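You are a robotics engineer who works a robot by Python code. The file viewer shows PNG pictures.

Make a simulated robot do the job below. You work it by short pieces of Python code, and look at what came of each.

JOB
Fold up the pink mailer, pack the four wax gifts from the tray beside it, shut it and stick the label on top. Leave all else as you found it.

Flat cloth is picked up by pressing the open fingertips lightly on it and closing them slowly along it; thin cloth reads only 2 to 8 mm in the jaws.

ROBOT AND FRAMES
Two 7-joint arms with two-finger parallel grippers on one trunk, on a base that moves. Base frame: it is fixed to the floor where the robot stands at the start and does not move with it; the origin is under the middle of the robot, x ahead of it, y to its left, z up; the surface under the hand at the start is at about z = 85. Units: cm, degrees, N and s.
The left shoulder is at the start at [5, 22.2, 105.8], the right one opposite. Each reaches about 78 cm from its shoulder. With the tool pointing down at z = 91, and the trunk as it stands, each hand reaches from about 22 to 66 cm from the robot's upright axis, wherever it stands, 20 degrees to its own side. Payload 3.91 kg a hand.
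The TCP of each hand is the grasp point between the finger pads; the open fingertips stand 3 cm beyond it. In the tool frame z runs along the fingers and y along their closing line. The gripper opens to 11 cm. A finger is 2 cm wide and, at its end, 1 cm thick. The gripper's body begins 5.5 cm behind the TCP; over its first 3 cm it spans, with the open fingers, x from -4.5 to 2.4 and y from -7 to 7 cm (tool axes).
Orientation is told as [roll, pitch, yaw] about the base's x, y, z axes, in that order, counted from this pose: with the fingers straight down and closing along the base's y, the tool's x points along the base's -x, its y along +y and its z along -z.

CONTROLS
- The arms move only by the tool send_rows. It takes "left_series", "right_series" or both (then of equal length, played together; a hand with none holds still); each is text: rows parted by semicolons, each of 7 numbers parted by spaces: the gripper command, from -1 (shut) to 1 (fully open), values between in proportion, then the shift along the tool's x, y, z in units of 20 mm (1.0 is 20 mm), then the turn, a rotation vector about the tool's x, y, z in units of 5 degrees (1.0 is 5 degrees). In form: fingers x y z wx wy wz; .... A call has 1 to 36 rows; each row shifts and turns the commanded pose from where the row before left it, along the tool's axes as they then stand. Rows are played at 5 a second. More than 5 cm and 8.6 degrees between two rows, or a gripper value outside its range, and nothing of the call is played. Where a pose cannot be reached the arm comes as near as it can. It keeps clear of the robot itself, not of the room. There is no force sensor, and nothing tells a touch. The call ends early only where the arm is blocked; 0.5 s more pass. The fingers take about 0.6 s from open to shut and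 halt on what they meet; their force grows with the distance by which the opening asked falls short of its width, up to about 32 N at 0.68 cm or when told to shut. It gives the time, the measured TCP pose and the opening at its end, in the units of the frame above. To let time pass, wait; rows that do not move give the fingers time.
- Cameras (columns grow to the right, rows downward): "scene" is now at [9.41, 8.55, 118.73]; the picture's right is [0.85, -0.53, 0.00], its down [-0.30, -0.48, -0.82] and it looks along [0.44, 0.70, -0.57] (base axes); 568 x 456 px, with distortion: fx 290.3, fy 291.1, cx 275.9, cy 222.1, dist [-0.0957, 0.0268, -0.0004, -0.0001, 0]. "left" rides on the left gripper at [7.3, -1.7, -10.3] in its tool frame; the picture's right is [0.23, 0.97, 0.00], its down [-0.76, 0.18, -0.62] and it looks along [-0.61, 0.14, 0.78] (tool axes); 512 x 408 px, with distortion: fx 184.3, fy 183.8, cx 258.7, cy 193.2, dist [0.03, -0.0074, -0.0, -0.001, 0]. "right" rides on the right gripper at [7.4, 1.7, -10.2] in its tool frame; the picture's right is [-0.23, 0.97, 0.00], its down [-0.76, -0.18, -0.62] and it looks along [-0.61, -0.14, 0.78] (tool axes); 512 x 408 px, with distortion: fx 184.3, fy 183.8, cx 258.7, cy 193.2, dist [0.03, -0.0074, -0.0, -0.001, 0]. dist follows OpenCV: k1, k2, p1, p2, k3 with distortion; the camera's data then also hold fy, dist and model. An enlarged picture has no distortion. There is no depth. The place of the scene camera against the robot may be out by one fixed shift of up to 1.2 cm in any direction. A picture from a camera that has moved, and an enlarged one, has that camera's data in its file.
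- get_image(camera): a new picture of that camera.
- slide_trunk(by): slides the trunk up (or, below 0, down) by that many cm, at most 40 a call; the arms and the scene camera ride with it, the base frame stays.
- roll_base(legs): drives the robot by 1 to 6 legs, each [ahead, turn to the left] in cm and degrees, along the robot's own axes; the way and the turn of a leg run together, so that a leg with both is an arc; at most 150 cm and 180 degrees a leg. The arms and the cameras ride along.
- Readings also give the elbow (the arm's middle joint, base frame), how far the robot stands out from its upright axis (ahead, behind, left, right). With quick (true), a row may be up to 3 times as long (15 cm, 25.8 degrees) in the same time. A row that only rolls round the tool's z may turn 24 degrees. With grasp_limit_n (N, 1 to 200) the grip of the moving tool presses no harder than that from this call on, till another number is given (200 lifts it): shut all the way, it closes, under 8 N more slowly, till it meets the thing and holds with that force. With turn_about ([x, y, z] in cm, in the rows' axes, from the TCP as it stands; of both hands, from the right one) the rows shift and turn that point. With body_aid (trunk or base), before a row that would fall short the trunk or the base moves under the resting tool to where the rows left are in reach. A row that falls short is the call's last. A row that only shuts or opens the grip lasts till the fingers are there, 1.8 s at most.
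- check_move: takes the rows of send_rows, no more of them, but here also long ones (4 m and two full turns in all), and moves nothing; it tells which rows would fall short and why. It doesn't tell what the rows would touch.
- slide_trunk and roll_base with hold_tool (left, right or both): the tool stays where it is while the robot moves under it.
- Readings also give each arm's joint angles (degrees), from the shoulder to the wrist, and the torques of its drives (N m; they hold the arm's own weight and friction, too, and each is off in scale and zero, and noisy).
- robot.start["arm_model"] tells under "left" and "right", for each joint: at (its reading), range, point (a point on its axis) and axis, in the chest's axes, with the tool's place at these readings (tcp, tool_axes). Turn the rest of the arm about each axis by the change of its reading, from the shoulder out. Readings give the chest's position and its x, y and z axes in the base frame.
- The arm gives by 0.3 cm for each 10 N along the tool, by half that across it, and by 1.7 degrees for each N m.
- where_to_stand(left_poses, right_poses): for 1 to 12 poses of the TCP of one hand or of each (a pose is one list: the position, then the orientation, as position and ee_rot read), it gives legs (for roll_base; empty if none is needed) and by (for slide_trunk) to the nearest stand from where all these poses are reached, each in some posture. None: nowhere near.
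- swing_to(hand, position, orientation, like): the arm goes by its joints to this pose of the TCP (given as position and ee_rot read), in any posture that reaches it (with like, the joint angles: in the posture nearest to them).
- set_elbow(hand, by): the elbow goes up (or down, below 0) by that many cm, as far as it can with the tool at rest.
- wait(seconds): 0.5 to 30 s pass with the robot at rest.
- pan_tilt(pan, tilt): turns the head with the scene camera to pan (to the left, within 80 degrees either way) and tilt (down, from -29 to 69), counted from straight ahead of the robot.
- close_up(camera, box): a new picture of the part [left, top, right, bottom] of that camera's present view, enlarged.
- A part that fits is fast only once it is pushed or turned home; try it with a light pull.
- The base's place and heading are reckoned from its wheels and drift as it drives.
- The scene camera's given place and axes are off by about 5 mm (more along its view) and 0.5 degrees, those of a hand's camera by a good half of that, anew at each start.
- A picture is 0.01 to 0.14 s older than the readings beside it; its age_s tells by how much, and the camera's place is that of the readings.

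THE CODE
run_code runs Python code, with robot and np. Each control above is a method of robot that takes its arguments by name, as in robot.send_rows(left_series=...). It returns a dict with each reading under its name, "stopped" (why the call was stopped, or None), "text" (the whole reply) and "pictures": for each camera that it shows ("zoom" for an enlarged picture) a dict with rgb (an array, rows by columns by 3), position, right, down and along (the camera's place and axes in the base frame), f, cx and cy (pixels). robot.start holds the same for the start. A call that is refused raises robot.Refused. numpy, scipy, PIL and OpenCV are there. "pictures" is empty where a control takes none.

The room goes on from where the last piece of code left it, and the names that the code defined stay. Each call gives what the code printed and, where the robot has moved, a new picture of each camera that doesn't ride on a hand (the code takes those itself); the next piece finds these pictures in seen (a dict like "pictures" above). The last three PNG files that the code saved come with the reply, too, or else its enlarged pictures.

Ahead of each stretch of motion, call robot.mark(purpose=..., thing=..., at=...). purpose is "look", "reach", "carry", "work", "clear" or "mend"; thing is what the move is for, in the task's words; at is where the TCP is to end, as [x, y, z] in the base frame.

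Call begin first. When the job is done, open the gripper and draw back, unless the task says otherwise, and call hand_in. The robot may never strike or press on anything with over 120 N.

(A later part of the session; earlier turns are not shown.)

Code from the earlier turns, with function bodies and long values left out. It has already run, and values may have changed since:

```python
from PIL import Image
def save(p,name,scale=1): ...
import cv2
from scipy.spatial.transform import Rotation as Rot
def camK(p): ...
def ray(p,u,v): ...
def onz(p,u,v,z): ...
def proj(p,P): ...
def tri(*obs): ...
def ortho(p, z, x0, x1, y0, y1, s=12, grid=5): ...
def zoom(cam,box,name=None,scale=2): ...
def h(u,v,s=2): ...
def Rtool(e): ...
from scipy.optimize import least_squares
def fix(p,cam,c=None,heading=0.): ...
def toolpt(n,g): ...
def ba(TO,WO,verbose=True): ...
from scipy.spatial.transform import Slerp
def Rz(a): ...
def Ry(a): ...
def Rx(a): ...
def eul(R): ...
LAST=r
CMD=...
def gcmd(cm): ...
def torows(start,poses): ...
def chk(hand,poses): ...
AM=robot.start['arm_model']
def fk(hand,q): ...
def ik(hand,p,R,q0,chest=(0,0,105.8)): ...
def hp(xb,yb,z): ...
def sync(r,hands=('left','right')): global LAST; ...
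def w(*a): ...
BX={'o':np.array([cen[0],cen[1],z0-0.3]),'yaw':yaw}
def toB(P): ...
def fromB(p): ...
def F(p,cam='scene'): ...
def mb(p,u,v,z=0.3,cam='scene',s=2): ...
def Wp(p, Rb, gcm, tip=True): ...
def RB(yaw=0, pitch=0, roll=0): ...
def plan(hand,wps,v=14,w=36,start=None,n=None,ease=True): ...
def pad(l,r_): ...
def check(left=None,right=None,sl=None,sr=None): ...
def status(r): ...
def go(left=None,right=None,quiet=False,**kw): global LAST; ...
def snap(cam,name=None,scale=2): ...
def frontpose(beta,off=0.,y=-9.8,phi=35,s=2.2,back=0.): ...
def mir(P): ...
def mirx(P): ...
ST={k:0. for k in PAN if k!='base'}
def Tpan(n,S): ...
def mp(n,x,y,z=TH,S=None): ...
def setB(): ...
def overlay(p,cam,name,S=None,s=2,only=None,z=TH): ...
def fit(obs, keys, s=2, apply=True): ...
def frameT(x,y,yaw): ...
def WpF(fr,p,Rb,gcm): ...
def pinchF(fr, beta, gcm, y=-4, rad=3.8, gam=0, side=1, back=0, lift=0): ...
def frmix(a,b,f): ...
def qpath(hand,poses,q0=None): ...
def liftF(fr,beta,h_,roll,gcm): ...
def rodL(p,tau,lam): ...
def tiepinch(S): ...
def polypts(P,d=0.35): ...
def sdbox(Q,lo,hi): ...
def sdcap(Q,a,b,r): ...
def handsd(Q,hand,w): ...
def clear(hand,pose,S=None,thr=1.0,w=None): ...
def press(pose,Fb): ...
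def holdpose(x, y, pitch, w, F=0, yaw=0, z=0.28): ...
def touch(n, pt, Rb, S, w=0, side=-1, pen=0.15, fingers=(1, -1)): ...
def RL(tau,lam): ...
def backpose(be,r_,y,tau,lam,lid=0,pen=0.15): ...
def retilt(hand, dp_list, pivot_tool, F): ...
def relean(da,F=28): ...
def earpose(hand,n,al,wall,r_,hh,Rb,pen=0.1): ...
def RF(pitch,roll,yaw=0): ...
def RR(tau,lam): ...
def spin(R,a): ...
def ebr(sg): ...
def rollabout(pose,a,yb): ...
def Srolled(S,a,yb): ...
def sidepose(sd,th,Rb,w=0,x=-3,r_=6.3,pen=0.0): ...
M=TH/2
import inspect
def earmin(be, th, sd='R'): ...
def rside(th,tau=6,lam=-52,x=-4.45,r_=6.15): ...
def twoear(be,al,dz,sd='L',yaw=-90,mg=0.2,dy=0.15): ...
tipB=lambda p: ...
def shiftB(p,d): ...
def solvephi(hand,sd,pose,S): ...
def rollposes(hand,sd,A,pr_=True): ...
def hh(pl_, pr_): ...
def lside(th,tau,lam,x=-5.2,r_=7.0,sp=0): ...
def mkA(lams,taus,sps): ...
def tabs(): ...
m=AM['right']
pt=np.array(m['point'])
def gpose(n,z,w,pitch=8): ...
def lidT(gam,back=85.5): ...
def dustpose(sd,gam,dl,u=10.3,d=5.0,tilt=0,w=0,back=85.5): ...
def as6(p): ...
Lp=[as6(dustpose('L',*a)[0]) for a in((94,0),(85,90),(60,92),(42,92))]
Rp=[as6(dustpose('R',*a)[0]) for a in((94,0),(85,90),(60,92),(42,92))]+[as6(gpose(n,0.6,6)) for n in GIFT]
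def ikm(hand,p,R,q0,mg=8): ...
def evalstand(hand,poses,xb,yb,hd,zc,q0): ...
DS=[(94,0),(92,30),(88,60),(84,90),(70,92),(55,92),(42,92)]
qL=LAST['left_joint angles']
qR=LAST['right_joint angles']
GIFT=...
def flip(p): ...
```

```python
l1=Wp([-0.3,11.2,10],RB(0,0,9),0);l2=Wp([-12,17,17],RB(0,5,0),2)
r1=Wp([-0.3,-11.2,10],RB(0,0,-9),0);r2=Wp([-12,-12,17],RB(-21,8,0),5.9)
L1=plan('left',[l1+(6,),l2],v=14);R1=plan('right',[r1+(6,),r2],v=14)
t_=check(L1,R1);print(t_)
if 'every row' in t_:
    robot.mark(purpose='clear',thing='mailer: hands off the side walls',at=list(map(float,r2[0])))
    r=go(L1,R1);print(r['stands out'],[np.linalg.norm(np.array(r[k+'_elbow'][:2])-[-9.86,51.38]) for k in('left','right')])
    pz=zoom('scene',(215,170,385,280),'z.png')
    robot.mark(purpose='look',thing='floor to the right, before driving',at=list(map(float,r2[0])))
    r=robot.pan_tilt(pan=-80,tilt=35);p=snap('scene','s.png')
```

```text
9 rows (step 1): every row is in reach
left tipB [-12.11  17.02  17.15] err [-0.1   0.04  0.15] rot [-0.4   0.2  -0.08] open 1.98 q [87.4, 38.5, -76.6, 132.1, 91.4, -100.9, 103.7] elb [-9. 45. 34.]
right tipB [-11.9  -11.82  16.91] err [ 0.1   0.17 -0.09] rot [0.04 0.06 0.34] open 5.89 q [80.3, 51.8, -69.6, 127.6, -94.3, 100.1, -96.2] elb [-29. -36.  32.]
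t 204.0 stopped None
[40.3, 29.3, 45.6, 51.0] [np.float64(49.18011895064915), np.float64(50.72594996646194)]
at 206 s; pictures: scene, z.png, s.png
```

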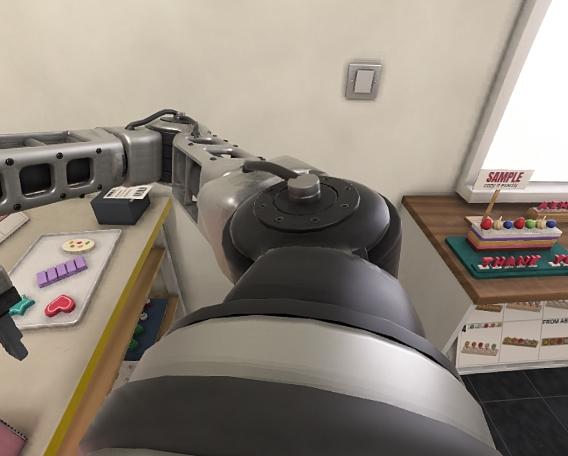

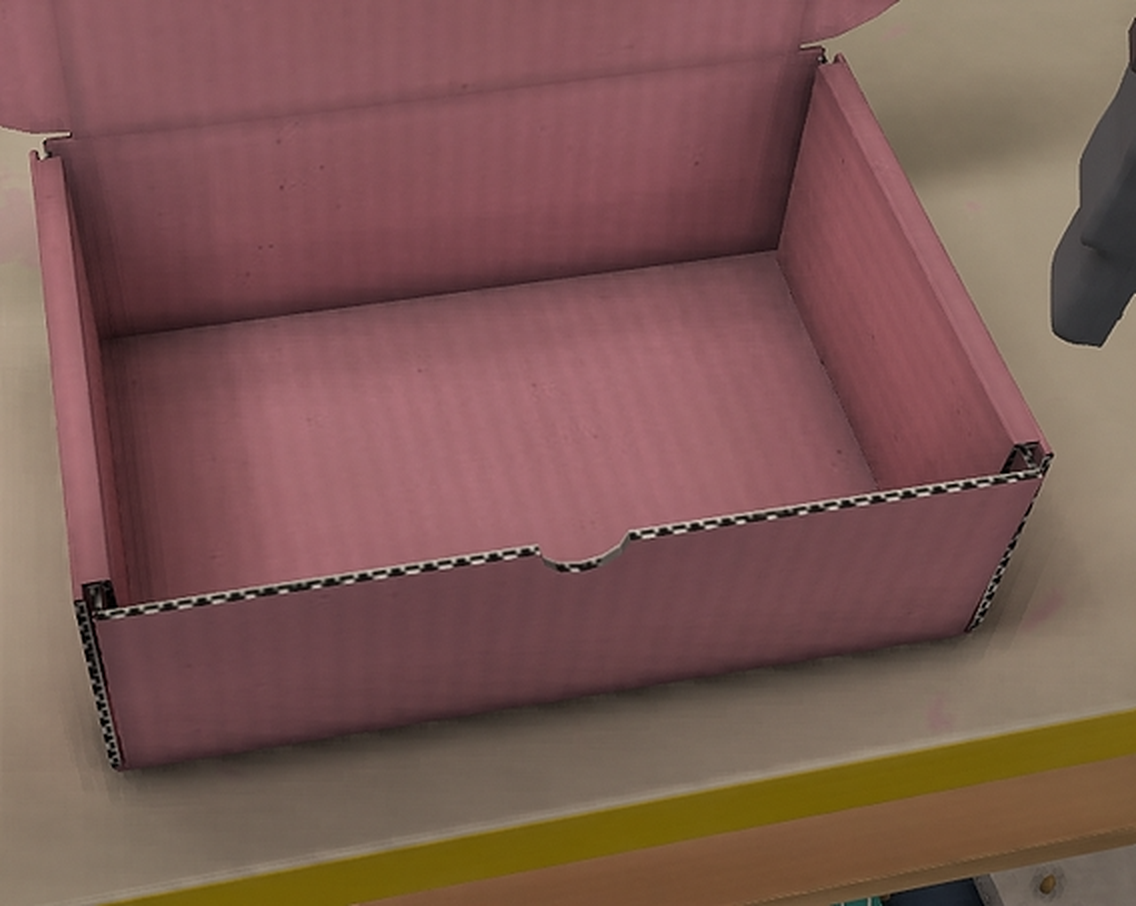

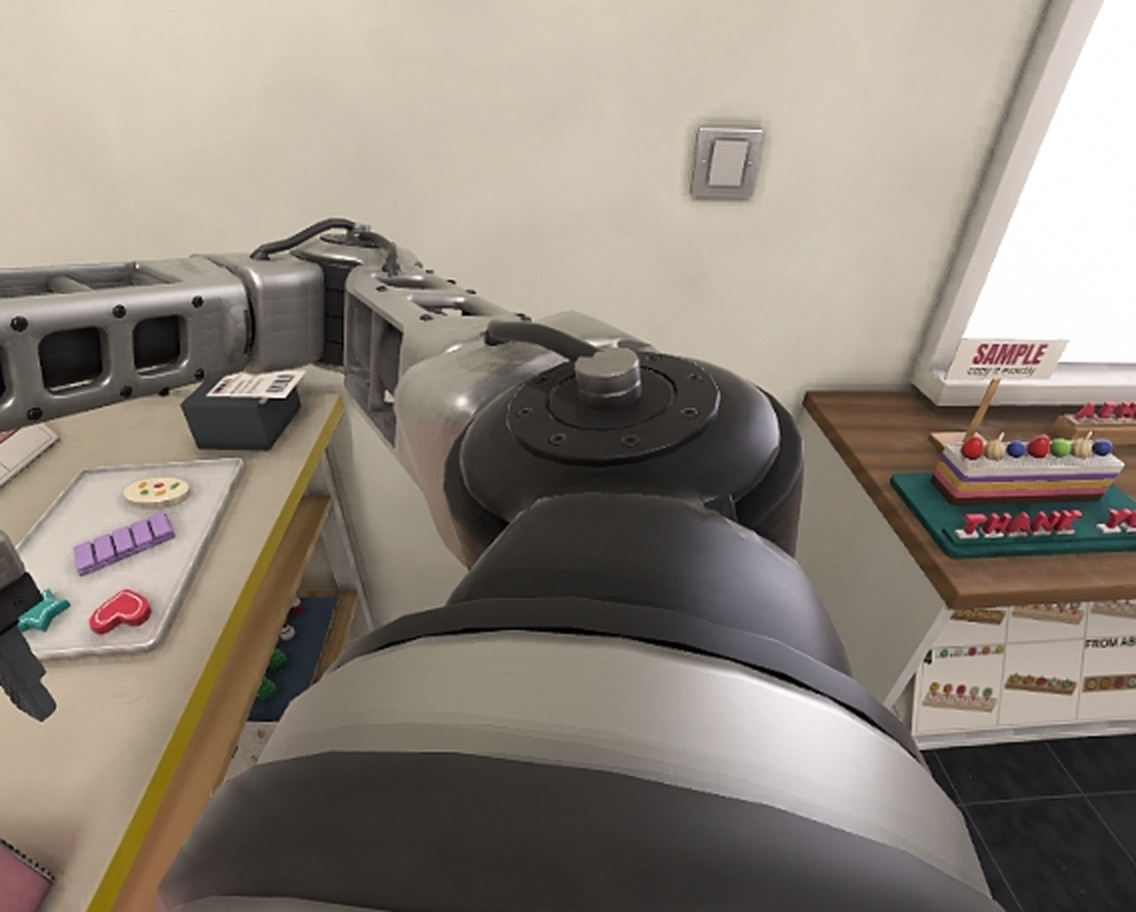

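```python
q=F(p,'scene')
for z in(80,85,90):
    print(z,[toB(onz(q,*h(u,v),z)).round(0)[:2] for u,v in((950,607),(804,392),(1136,590))])
print('table right end',toB(onz(q,*h(343,396),85.05)),'dispenser',toB(onz(q,*h(268,450),85.05)),toB(onz(q,*h(198,447),85.05)))
pzD=zoom('scene',(80,170,180,235),'z.png')
```

```text
80 [array([-88., -40.]), array([-89., -89.]), array([-114.,  -41.])]
85 [array([-84., -36.]), array([-84., -80.]), array([-107.,  -37.])]
90 [array([-79., -32.]), array([-79., -71.]), array([-100.,  -33.])]
table right end [ -9.24 -78.16   0.  ] dispenser [ -2.79 -63.45   0.  ] [  7.82 -64.12   0.  ]
at 206 s; pictures: z.png
```

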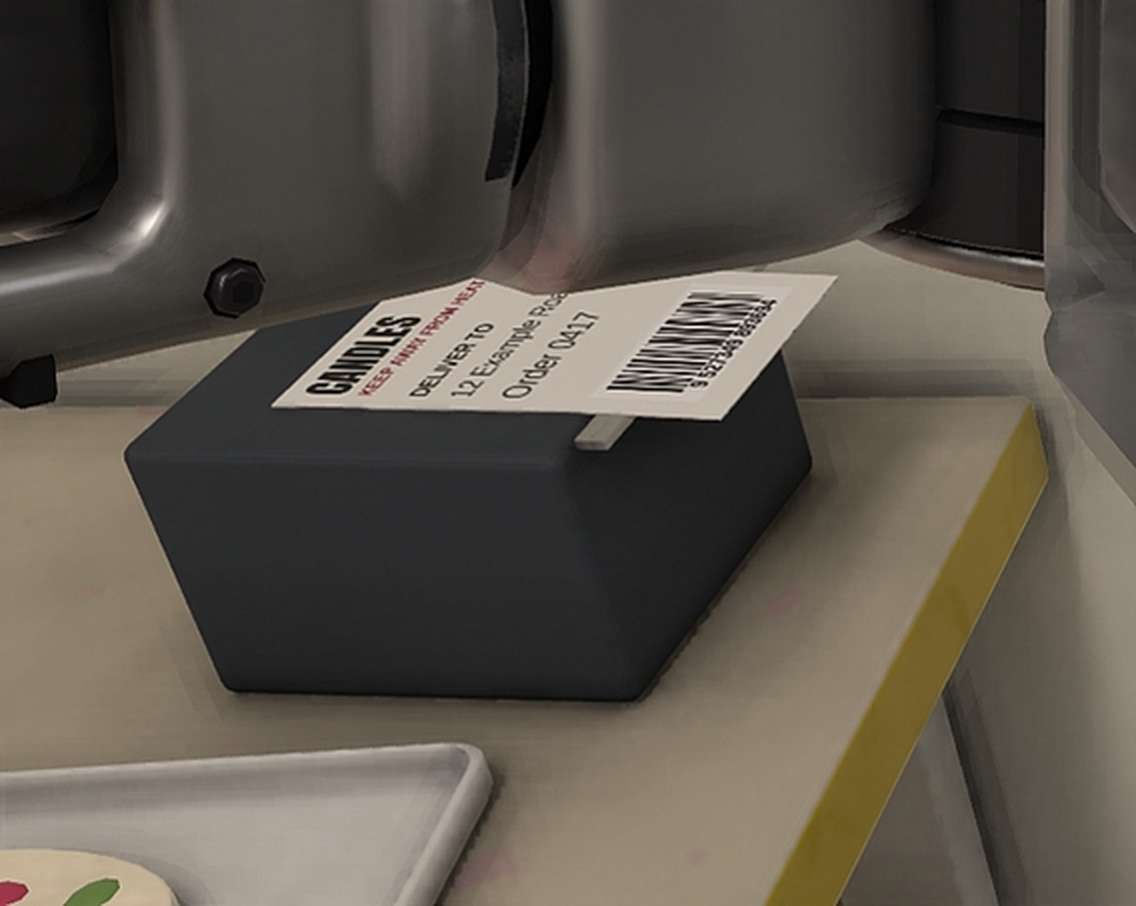

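```python
qD1=F(pzD,'scene')
robot.mark(purpose='reach',thing='wax gifts in the tray (drive within reach)',at=[49.7,24.7,98.0])
robot.pan_tilt(pan=-14,tilt=50)
r=robot.slide_trunk(by=4)
r=robot.roll_base(legs=[[0,-82.4],[16.9,0],[0,95]])
print(r['text']);sync(r);HD=r['robot x, y, heading'][2]
print(toB(list(r['robot x, y, heading'][:2])+[85]))
ps=snap('scene');overlay(ps,'scene','s.png');pr=snap('right','r.png');pl=snap('left','l.png')
```

```text
t: 217.8
left_position: [20.38, 57.69, 109.1]
left_ee_rot: [-0.3, -4.9, 33.1]
left_opening: 1.98
left_joint angles: [87.3, 38.4, -76.7, 132.2, 91.4, -100.9, 103.7]
left_joint torques: [9.13, 0.21, 5.27, -0.76, 0.06, 0.03, -0.14]
left_elbow: [7.91, 83.39, 122.95]
right_position: [36.19, 33.45, 109.0]
right_ee_rot: [3.0, -7.6, 12.2]
right_opening: 5.89
right_joint angles: [80.2, 51.7, -69.6, 127.6, -94.5, 100.1, -96.2]
right_joint torques: [8.26, 1.44, 5.9, 0.12, -0.02, -0.07, 0.07]
right_elbow: [35.98, 4.55, 120.76]
trunk travel left (down, up): [-47.7, 0.5]
robot x, y, heading: [-3.84, 35.64, 22.4]
stands out: [40.3, 29.3, 45.6, 51.0]
chest position: [-4.06, 35.47, 123.43]
chest axes: [[0.9229, 0.385, 0.0], [-0.385, 0.9229, 0.0001], [0.0001, -0.0001, 1.0]]
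head pan, tilt: [-13.9, 50.0]
[-45.12  -4.95  -0.05]
at 218 s; pictures: scene, s.png, r.png, l.png
```

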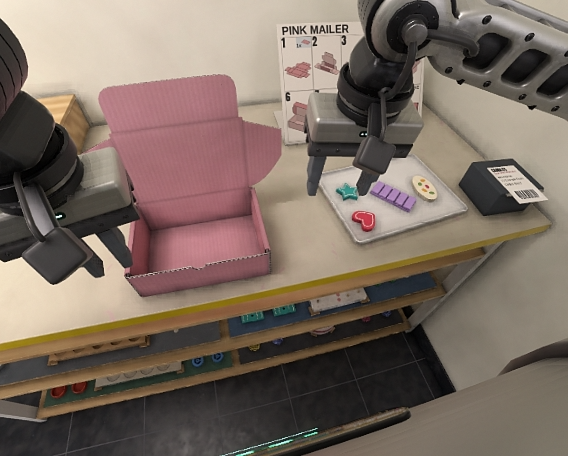

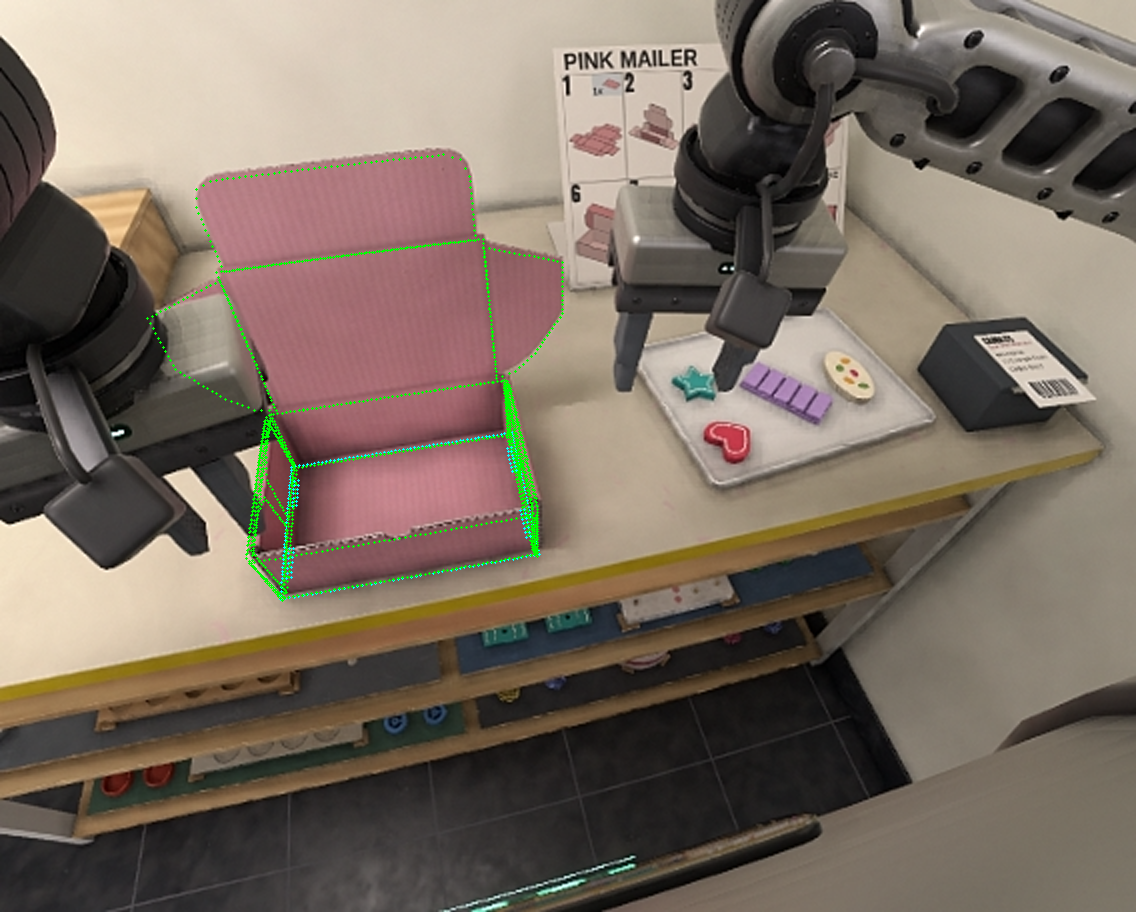

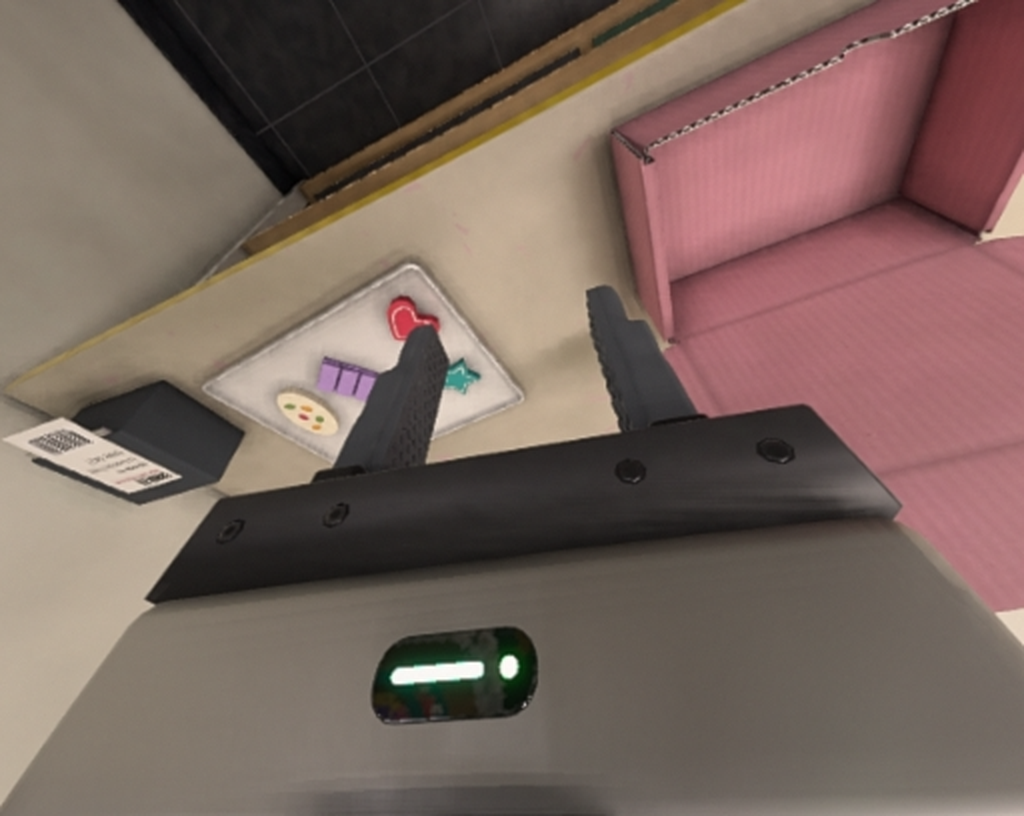

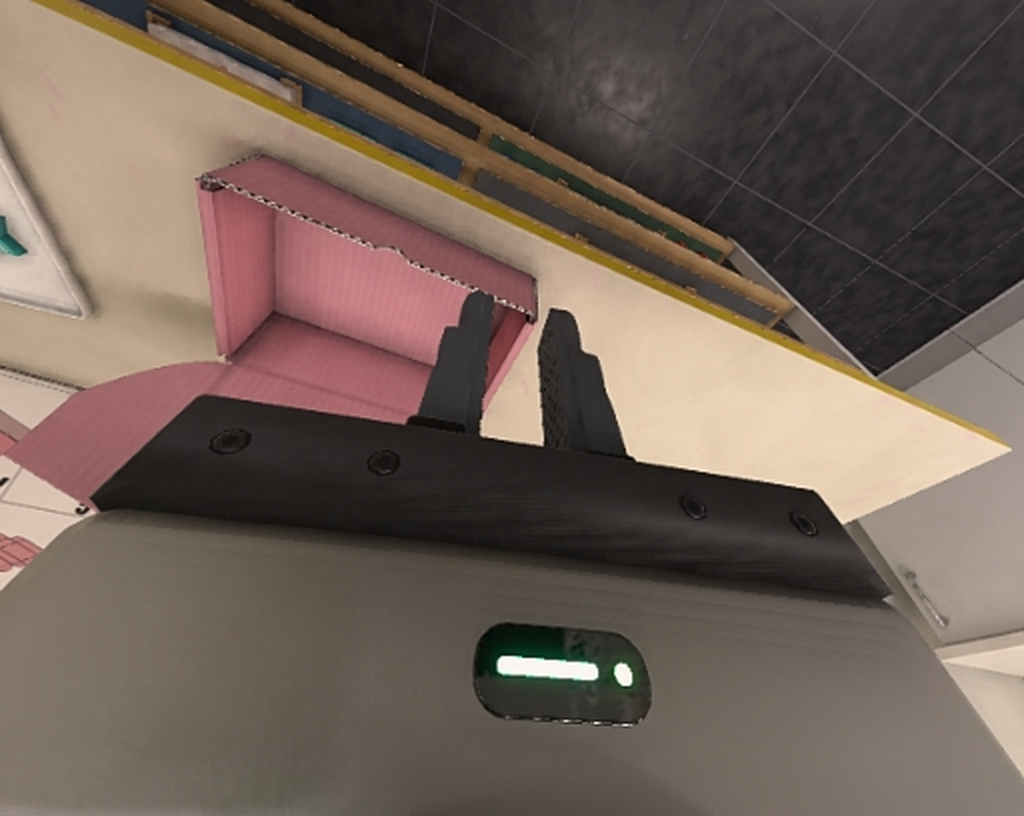

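```python
obs=[(pr,'right',(651,146),'front',(-15.42,-11.58,M)),(pr,'right',(614,131),'oR',(-7.75,-11.85,0)),(pr,'right',(668,345),'back',(15.31,-11.58,M)),(pr,'right',(978,240),'back',(15.31,11.58,M)),
(pl,'left',(205,177),'front',(-15.42,-11.58,M)),(pl,'left',(533,317),'front',(-15.42,11.58,M)),(pl,'left',(537,281),'oL',(-7.75,11.85,0)),(pl,'left',(260,154),'oR',(-7.75,-11.85,0)),(pl,'left',(5,455),'dR',(27.2,-17.55)),
(ps,'scene',(253,556),'front',(-15.42,11.58,M)),(ps,'scene',(538,506),'front',(-15.42,-11.58,M)),(ps,'scene',(283,598),'oL',(-7.75,11.85,0)),(ps,'scene',(540,553),'oR',(-7.75,-11.85,0)),(ps,'scene',(480,236),'lid',(30.25,-10.75)),(ps,'scene',(218,268),'lid',(30.25,10.75)),(ps,'scene',(563,258),'dR',(27.2,-17.55))]
so=fit(obs,['x','y','yaw','front','back','lid','dR']);print(so.fun.round(2));setB()
szG=zoom('scene',(310,145,475,250));pzG=zoom('right',(95,120,270,235))
qs=F(szG,'scene');qr=F(pzG,'right')
a=ortho(qs,86.6,42,72,0,38,s=20);b=ortho(qr,86.6,42,72,0,38,s=20)
Image.fromarray(np.hstack([a,b])).save('o.png')
pzD=zoom('scene',(450,145,560,225),'s.png');pzD2=zoom('right',(0,180,130,260),'r.png');qD2=F(pzD,'scene');qD3=F(pzD2,'right')
```

```text
fit {'x': 37.07, 'y': 56.33, 'yaw': 21.12, 'front': 86.48, 'back': 85.49, 'lid': -1.82, 'dR': -0.09} max res 0.35
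[-0.17 -0.2  -0.12 -0.35  0.04 -0.06  0.07  0.05  0.09  0.27 -0.06  0.05 -0.03 -0.06 -0.    0.26  0.05  0.13 -0.05  0.12  0.03  0.12  0.2   0.01  0.02 -0.04
  0.07  0.03  0.07  0.06  0.05  0.18  0.06  0.16 -0.12 -0.   -0.06 -0.31 -0.06 -0.12 -0.1  -0.24 -0.06  0.03 -0.04  0.    0.12  0.03  0.    0.    0.    0.
 -0.   -0.    0.  ]
at 218 s; pictures: o.png, s.png, r.png
```

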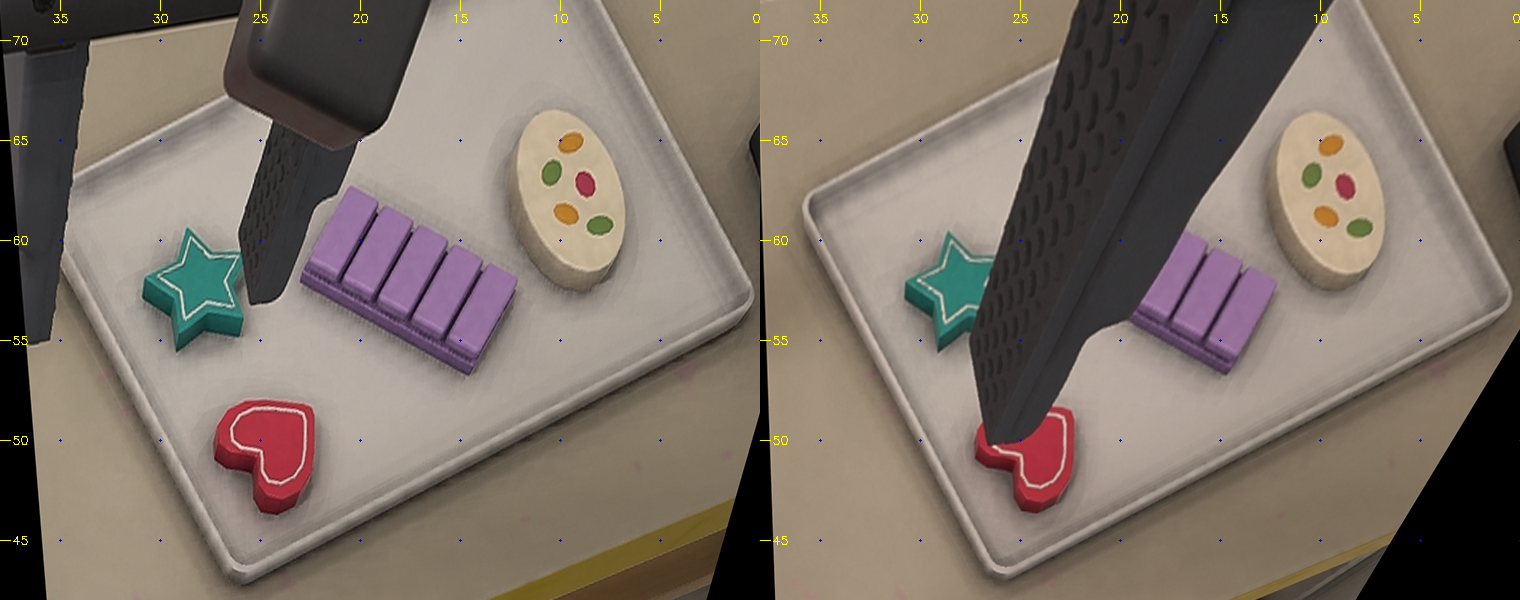

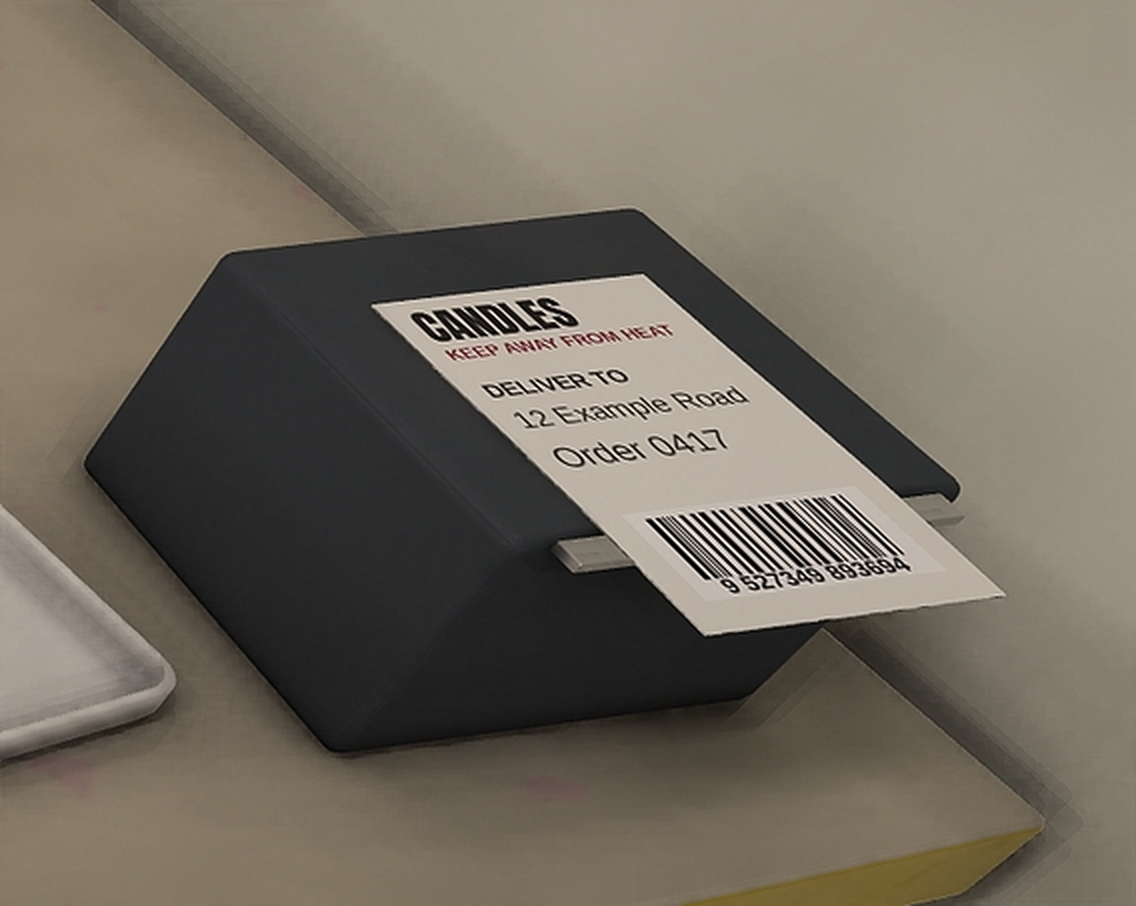

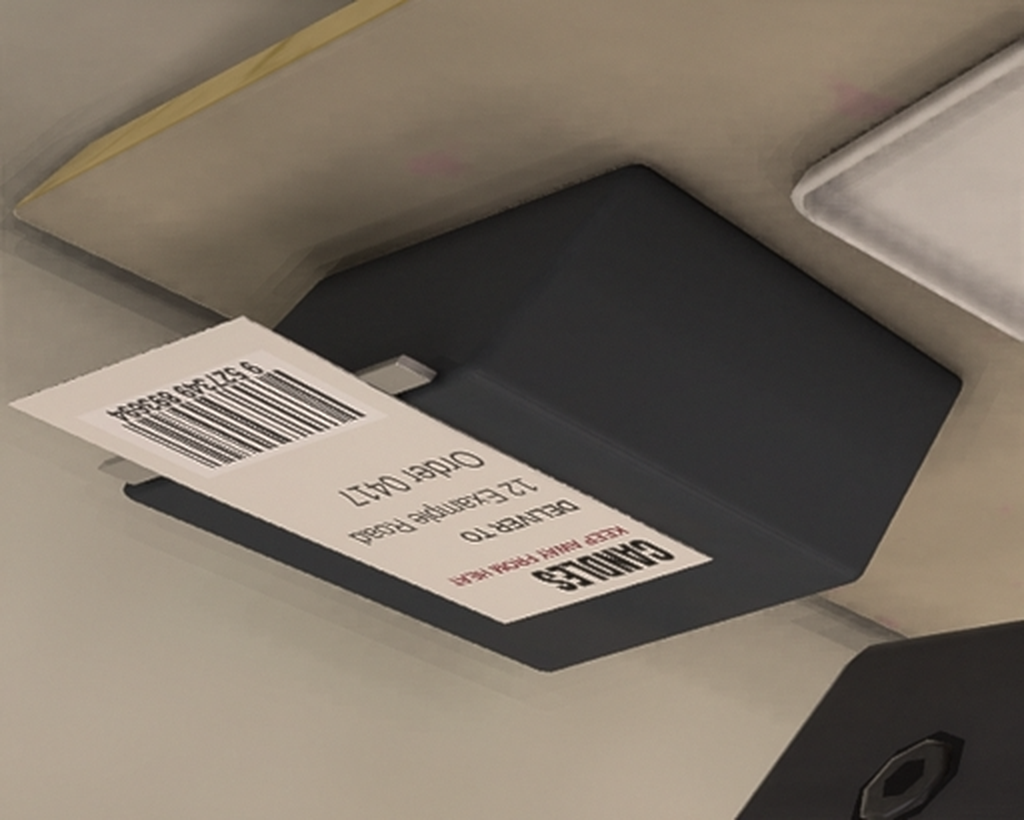

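```python
GIFT={'star':((58.0,28.45),86-90-BX['yaw'],4.6),'heart':((50.5,24.7),0-BX['yaw'],4.85),'oval':((62.4,9.5),9-BX['yaw'],5.2),'bar':((58.4,17.45),60.7-90-BX['yaw'],9.8)}
PLACE={'star':(-2.6,0.0),'heart':(-1.7,6.5),'oval':(0.9,-5.9),'bar':(3.5,3.4)}
def ppose(n,z,w,pitch=8): return Wp([*PLACE[n],z],RB(0,pitch,0),w)
def gview(n,w):
    p=zoom('right',(176,60,336,215));q=F(p,'right');(x,y),yaw,_=GIFT[n]
    im=ortho(q,86.55,x-8,x+8,y-8,y+8,s=45,grid=1000)
    g=gpose(n,1.5,w);e=np.array(LAST['right_position'])-CMD['right'][0]
    for sg in(1,-1):
        C=np.array([[a,sg*b,3] for a,b in((-1,w/2),(1,w/2),(1,w/2+1),(-1,w/2+1))])@g[1].T+g[0]+e
        cv2.polylines(im,[np.array([[(y+8-c[1])*45,(x+8-c[0])*45] for c in C]).round().astype(np.int32)],True,(0,255,0),1)
    cv2.circle(im,(360,360),3,(255,255,0),-1);Image.fromarray(im).save('o.png')
n='star';w=GIFT[n][2]+1.2
R1=plan('right',[gpose(n,8,w)+(18,),gpose(n,3.6,w)+(10,)])
t_=check(None,R1);print(t_)
if 'every row' in t_:
    robot.mark(purpose='reach',thing='wax star',at=list(map(float,gpose(n,0.6,w)[0])))
    r=go(None,R1);gview(n,w)
```

```text
12 rows (step 1): every row is in reach
left tipB [-14.83   7.34  21.06] err [-0.01  0.01  0.  ] rot [0. 0. 0.] open 1.98 q [87.4, 38.4, -76.7, 132.2, 91.4, -100.9, 103.7] elb [-17.  36.  38.]
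right tipB [  9.56 -33.57   3.59] err [ 0.08 -0.02 -0.01] rot [-0.18  0.08 -0.03] open 5.89 q [66.8, 43.6, -77.3, 73.9, -111.9, 77.7, -122.7] elb [-19. -45.  30.]
t 220.6 stopped None
at 221 s; pictures: scene, o.png
```

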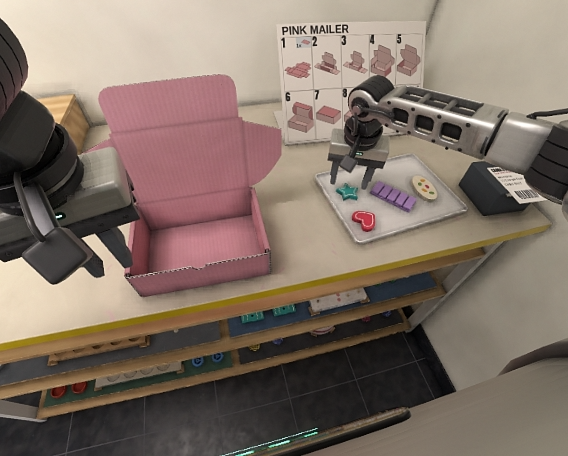

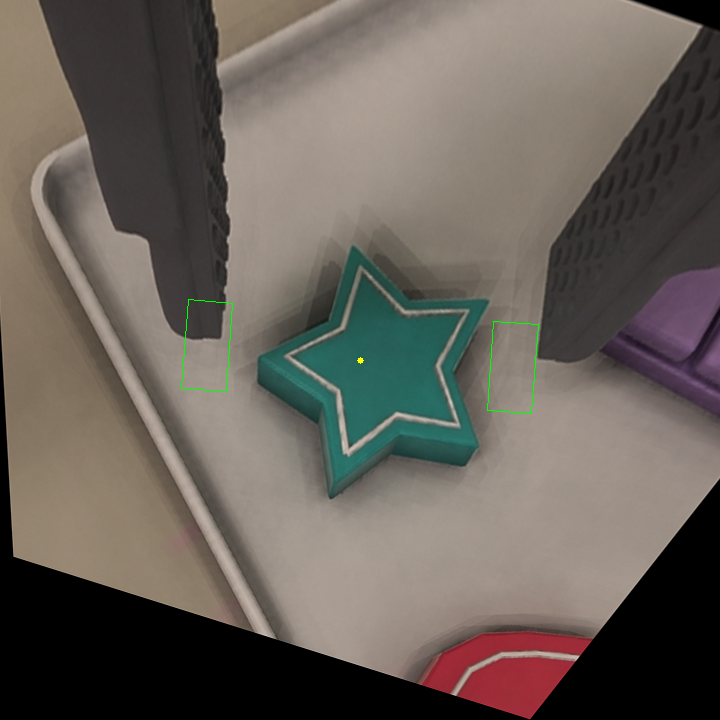

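```python
def pick(n,w,force=10,z=0.6):
    R1=plan('right',[gpose(n,z,w)],v=7,n=4)
    go(None,R1,quiet=True)
    r=go(None,[gpose(n,z,0)],quiet=True,grasp_limit_n=force)
    status(r);return r
def carry(n,zp=0.55):
    g=gpose(n,0.6,0);t=tipB(g);pl_=ppose(n,zp,0)
    mid=Slerp([0,1],Rot.from_matrix([g[1],pl_[1]]))
    xm=min(t[0],PLACE[n][0]+1.0,3.0)
    w1=gpose(n,4.0,0)
    w2=(Wp([(t[0]+xm)/2-0.5,(t[1]-17)/2,9.5],RB(0),0,)[0],mid(0.45).as_matrix(),-1)
    w3=(Wp([xm,-14.5,11.3],RB(0,8,0),0)[0],mid(0.9).as_matrix(),-1)
    w4=ppose(n,9.8 if PLACE[n][1]>-3 else 9.3,0);w5=ppose(n,3.0,0)
    R1=plan('right',[w1+(10,),w2+(20,),w3+(20,),w4+(16,),w5+(12,),pl_+(5,)],w=38)
    wid=GIFT[n][2]
    bad=[(i,c) for i,c in((i,clear('right',p,ST,thr=0.3,w=wid)) for i,p in enumerate(R1)) if [k for k in c if not k.startswith(('base','tbl'))]]
    t_=check(None,R1);print(t_,bad)
    return R1,('every row' in t_ and not bad)
GIFT['star']=((57.85,28.35),GIFT['star'][1],4.6)
r=pick('star',5.8)
if 3.6<r['right_opening']<5.0:
    R1,ok=carry('star')
    if ok:
        robot.mark(purpose='carry',thing='wax star into the mailer',at=list(map(float,R1[-1][0])))
        r=go(None,R1)
pr=snap('right','r.png')
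```

```text
left tipB [-14.83   7.34  21.06] err [-0.01  0.01  0.  ] rot [0. 0. 0.] open 1.98 q [87.4, 38.4, -76.7, 132.2, 91.4, -100.9, 103.7] elb [-17.  36.  38.]
right tipB [  9.34 -33.55   0.61] err [0.04 0.04 0.01] rot [-0.18  0.08 -0.03] open 4.92 q [64.2, 42.3, -78.2, 71.2, -113.0, 74.1, -123.1] elb [-19. -45.  29.]
t 223.0 stopped None
19 rows (step 1): every row is in reach []
left tipB [-14.83   7.34  21.07] err [-0.01  0.01  0.01] rot [0. 0. 0.] open 1.98 q [87.3, 38.4, -76.7, 132.2, 91.4, -100.9, 103.7] elb [-17.  36.  38.]
right tipB [-2.59 -0.09  0.4 ] err [ 0.01 -0.09 -0.15] rot [ 0.   -0.   -0.12] open 4.91 q [65.5, 7.2, -90.2, 82.7, -121.6, 82.3, -100.6] elb [-13. -27.  26.]
t 227.1 stopped None
at 227 s; pictures: scene, r.png
```

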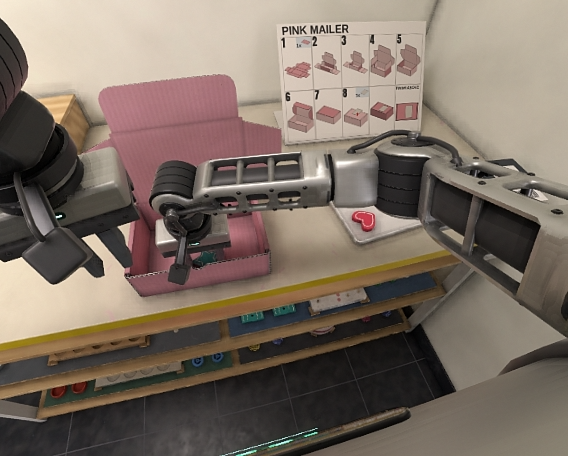

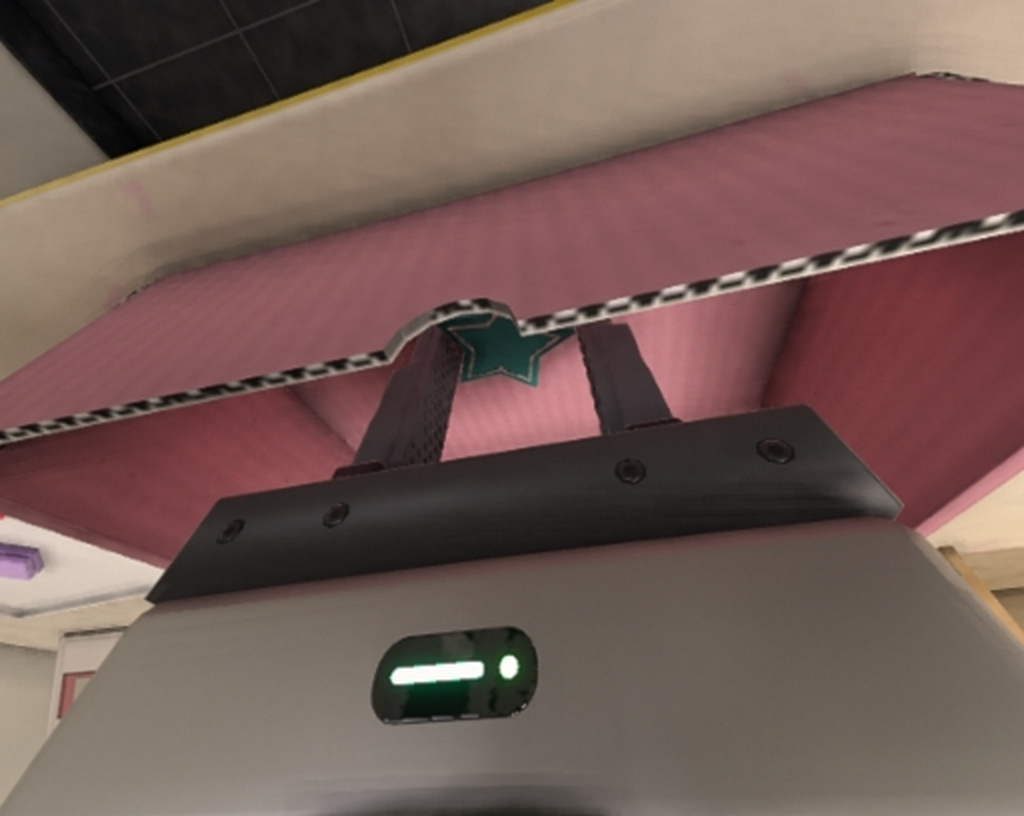

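```python
def release_to(n,wrel,n2,w2):
    t=tipB(CMD['right'])
    robot.mark(purpose='clear',thing='wax '+n,at=list(map(float,ppose(n,10,wrel)[0])))
    go(None,[(CMD['right'][0],CMD['right'][1],gcmd(wrel))],quiet=True)
    a=Wp([t[0],t[1],3.0],RB(0,8,0),wrel);b=Wp([min(t[0],2.5),t[1]-0.3,9.3],RB(0,8,0),wrel)
    g=gpose(n2,3.6,w2);tg=tipB(g);mid=Slerp([0,1],Rot.from_matrix([a[1],g[1]]))
    c=(Wp([min(t[0],1.5),-14-w2/2,11],RB(0,8,0),0)[0],mid(0.25).as_matrix(),gcmd((wrel+w2)/2))
    R1=plan('right',[a+(9,),b+(14,),c+(20,),gpose(n2,7.5,w2)+(22,),g+(10,)],w=38)
    bad=[(i,c) for i,c in((i,clear('right',p,ST,thr=0.3)) for i,p in enumerate(R1)) if [k for k in c if not k.startswith(('base','tbl'))]]
    t_=check(None,R1);print(t_,bad)
    if 'every row' in t_ and not bad:
        robot.mark(purpose='reach',thing='wax '+n2,at=list(map(float,gpose(n2,0.6,w2)[0])))
        go(None,R1);gview(n2,w2)
release_to('star',5.6,'heart',5.7)
pz=zoom('scene',(115,200,280,305),'s.png')
```

```text
18 rows (step 1): every row is in reach []
left tipB [-14.82   7.33  21.07] err [0.   0.01 0.01] rot [0. 0. 0.] open 1.98 q [87.3, 38.4, -76.8, 132.2, 91.3, -100.9, 103.7] elb [-17.  35.  38.]
right tipB [  1.13 -34.36   3.64] err [-0.   -0.02  0.04] rot [ 0.  -0.   0.2] open 5.57 q [62.4, 58.4, -78.5, 98.5, -113.2, 76.5, -116.1] elb [-24. -50.  31.]
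t 231.7 stopped None
at 232 s; pictures: scene, o.png, s.png
```

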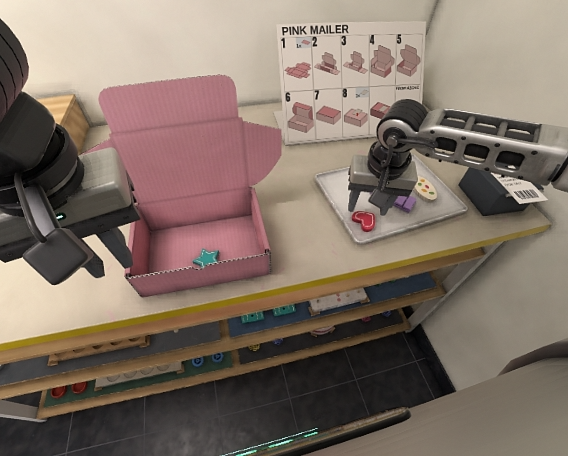

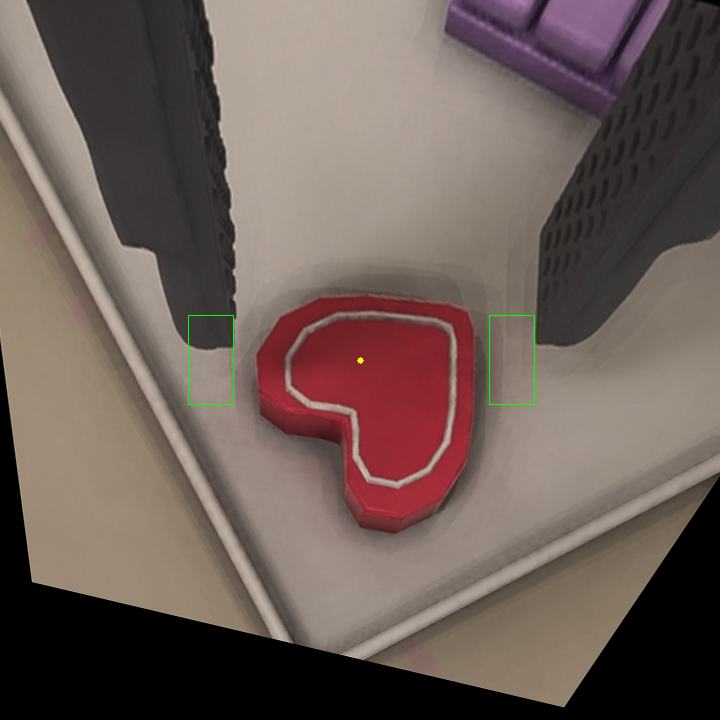

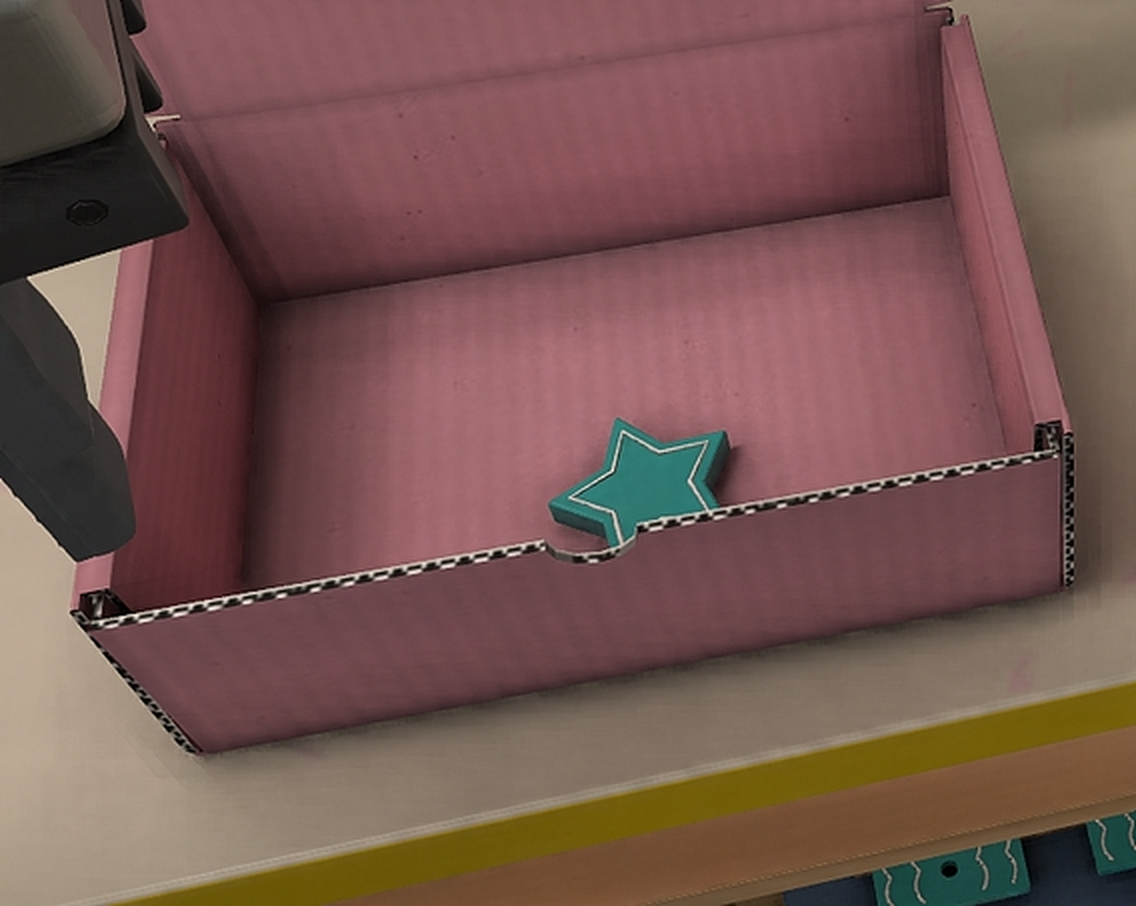

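```python
GIFT['heart']=((50.4,24.58),GIFT['heart'][1],4.85)
n='heart';w=5.7
lw=Wp([5,25,24],RB(-90),3.5)
L1=plan('left',[Wp([-8,19,23],RB(-35),2.6),lw],v=16,w=40)
R1=plan('right',[gpose(n,0.6,w)],v=7,n=4)
print([c for c in (clear('left',p,ST,thr=1.5) for p in L1) if c]);t_=check(L1,R1);print(t_)
if 'every row' in t_:
    go(L1,R1,quiet=True)
    r=go(None,[gpose(n,0.6,0)],grasp_limit_n=10)
    if 4.2<r['right_opening']<5.2:
        R1,ok=carry(n,0.62)
        if ok:
            robot.mark(purpose='carry',thing='wax heart into the mailer',at=list(map(float,R1[-1][0])))
            r=go(None,R1)
pr=snap('right','r.png')
```

```text
[]
14 rows (step 1): every row is in reach
left tipB [ 4.88 25.1  24.11] err [-0.12  0.09  0.11] rot [0.1  0.1  0.18] open 3.5 q [89.1, 45.2, -73.8, 79.2, 86.4, -105.1, -57.9] elb [-19.  38.  39.]
right tipB [  1.   -34.4    0.58] err [ 0.    0.01 -0.02] rot [ 0.09 -0.04  0.21] open 4.87 q [59.7, 57.1, -79.7, 95.8, -115.3, 72.9, -116.3] elb [-24. -50.  30.]
t 236.3 stopped None
20 rows (step 1): every row is in reach []
left tipB [ 4.87 25.11 24.12] err [-0.12  0.1   0.12] rot [0.1  0.1  0.18] open 3.5 q [88.8, 45.3, -73.9, 79.4, 86.3, -104.8, -57.8] elb [-20.  38.  39.]
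right tipB [-1.72  6.43  0.54] err [-0.01 -0.08 -0.08] rot [ 0.1  0.1 -0. ] open 4.84 q [65.9, -6.3, -90.2, 66.1, -120.8, 80.7, -103.3] elb [-13. -21.  27.]
t 240.6 stopped None
at 241 s; pictures: scene, r.png
```

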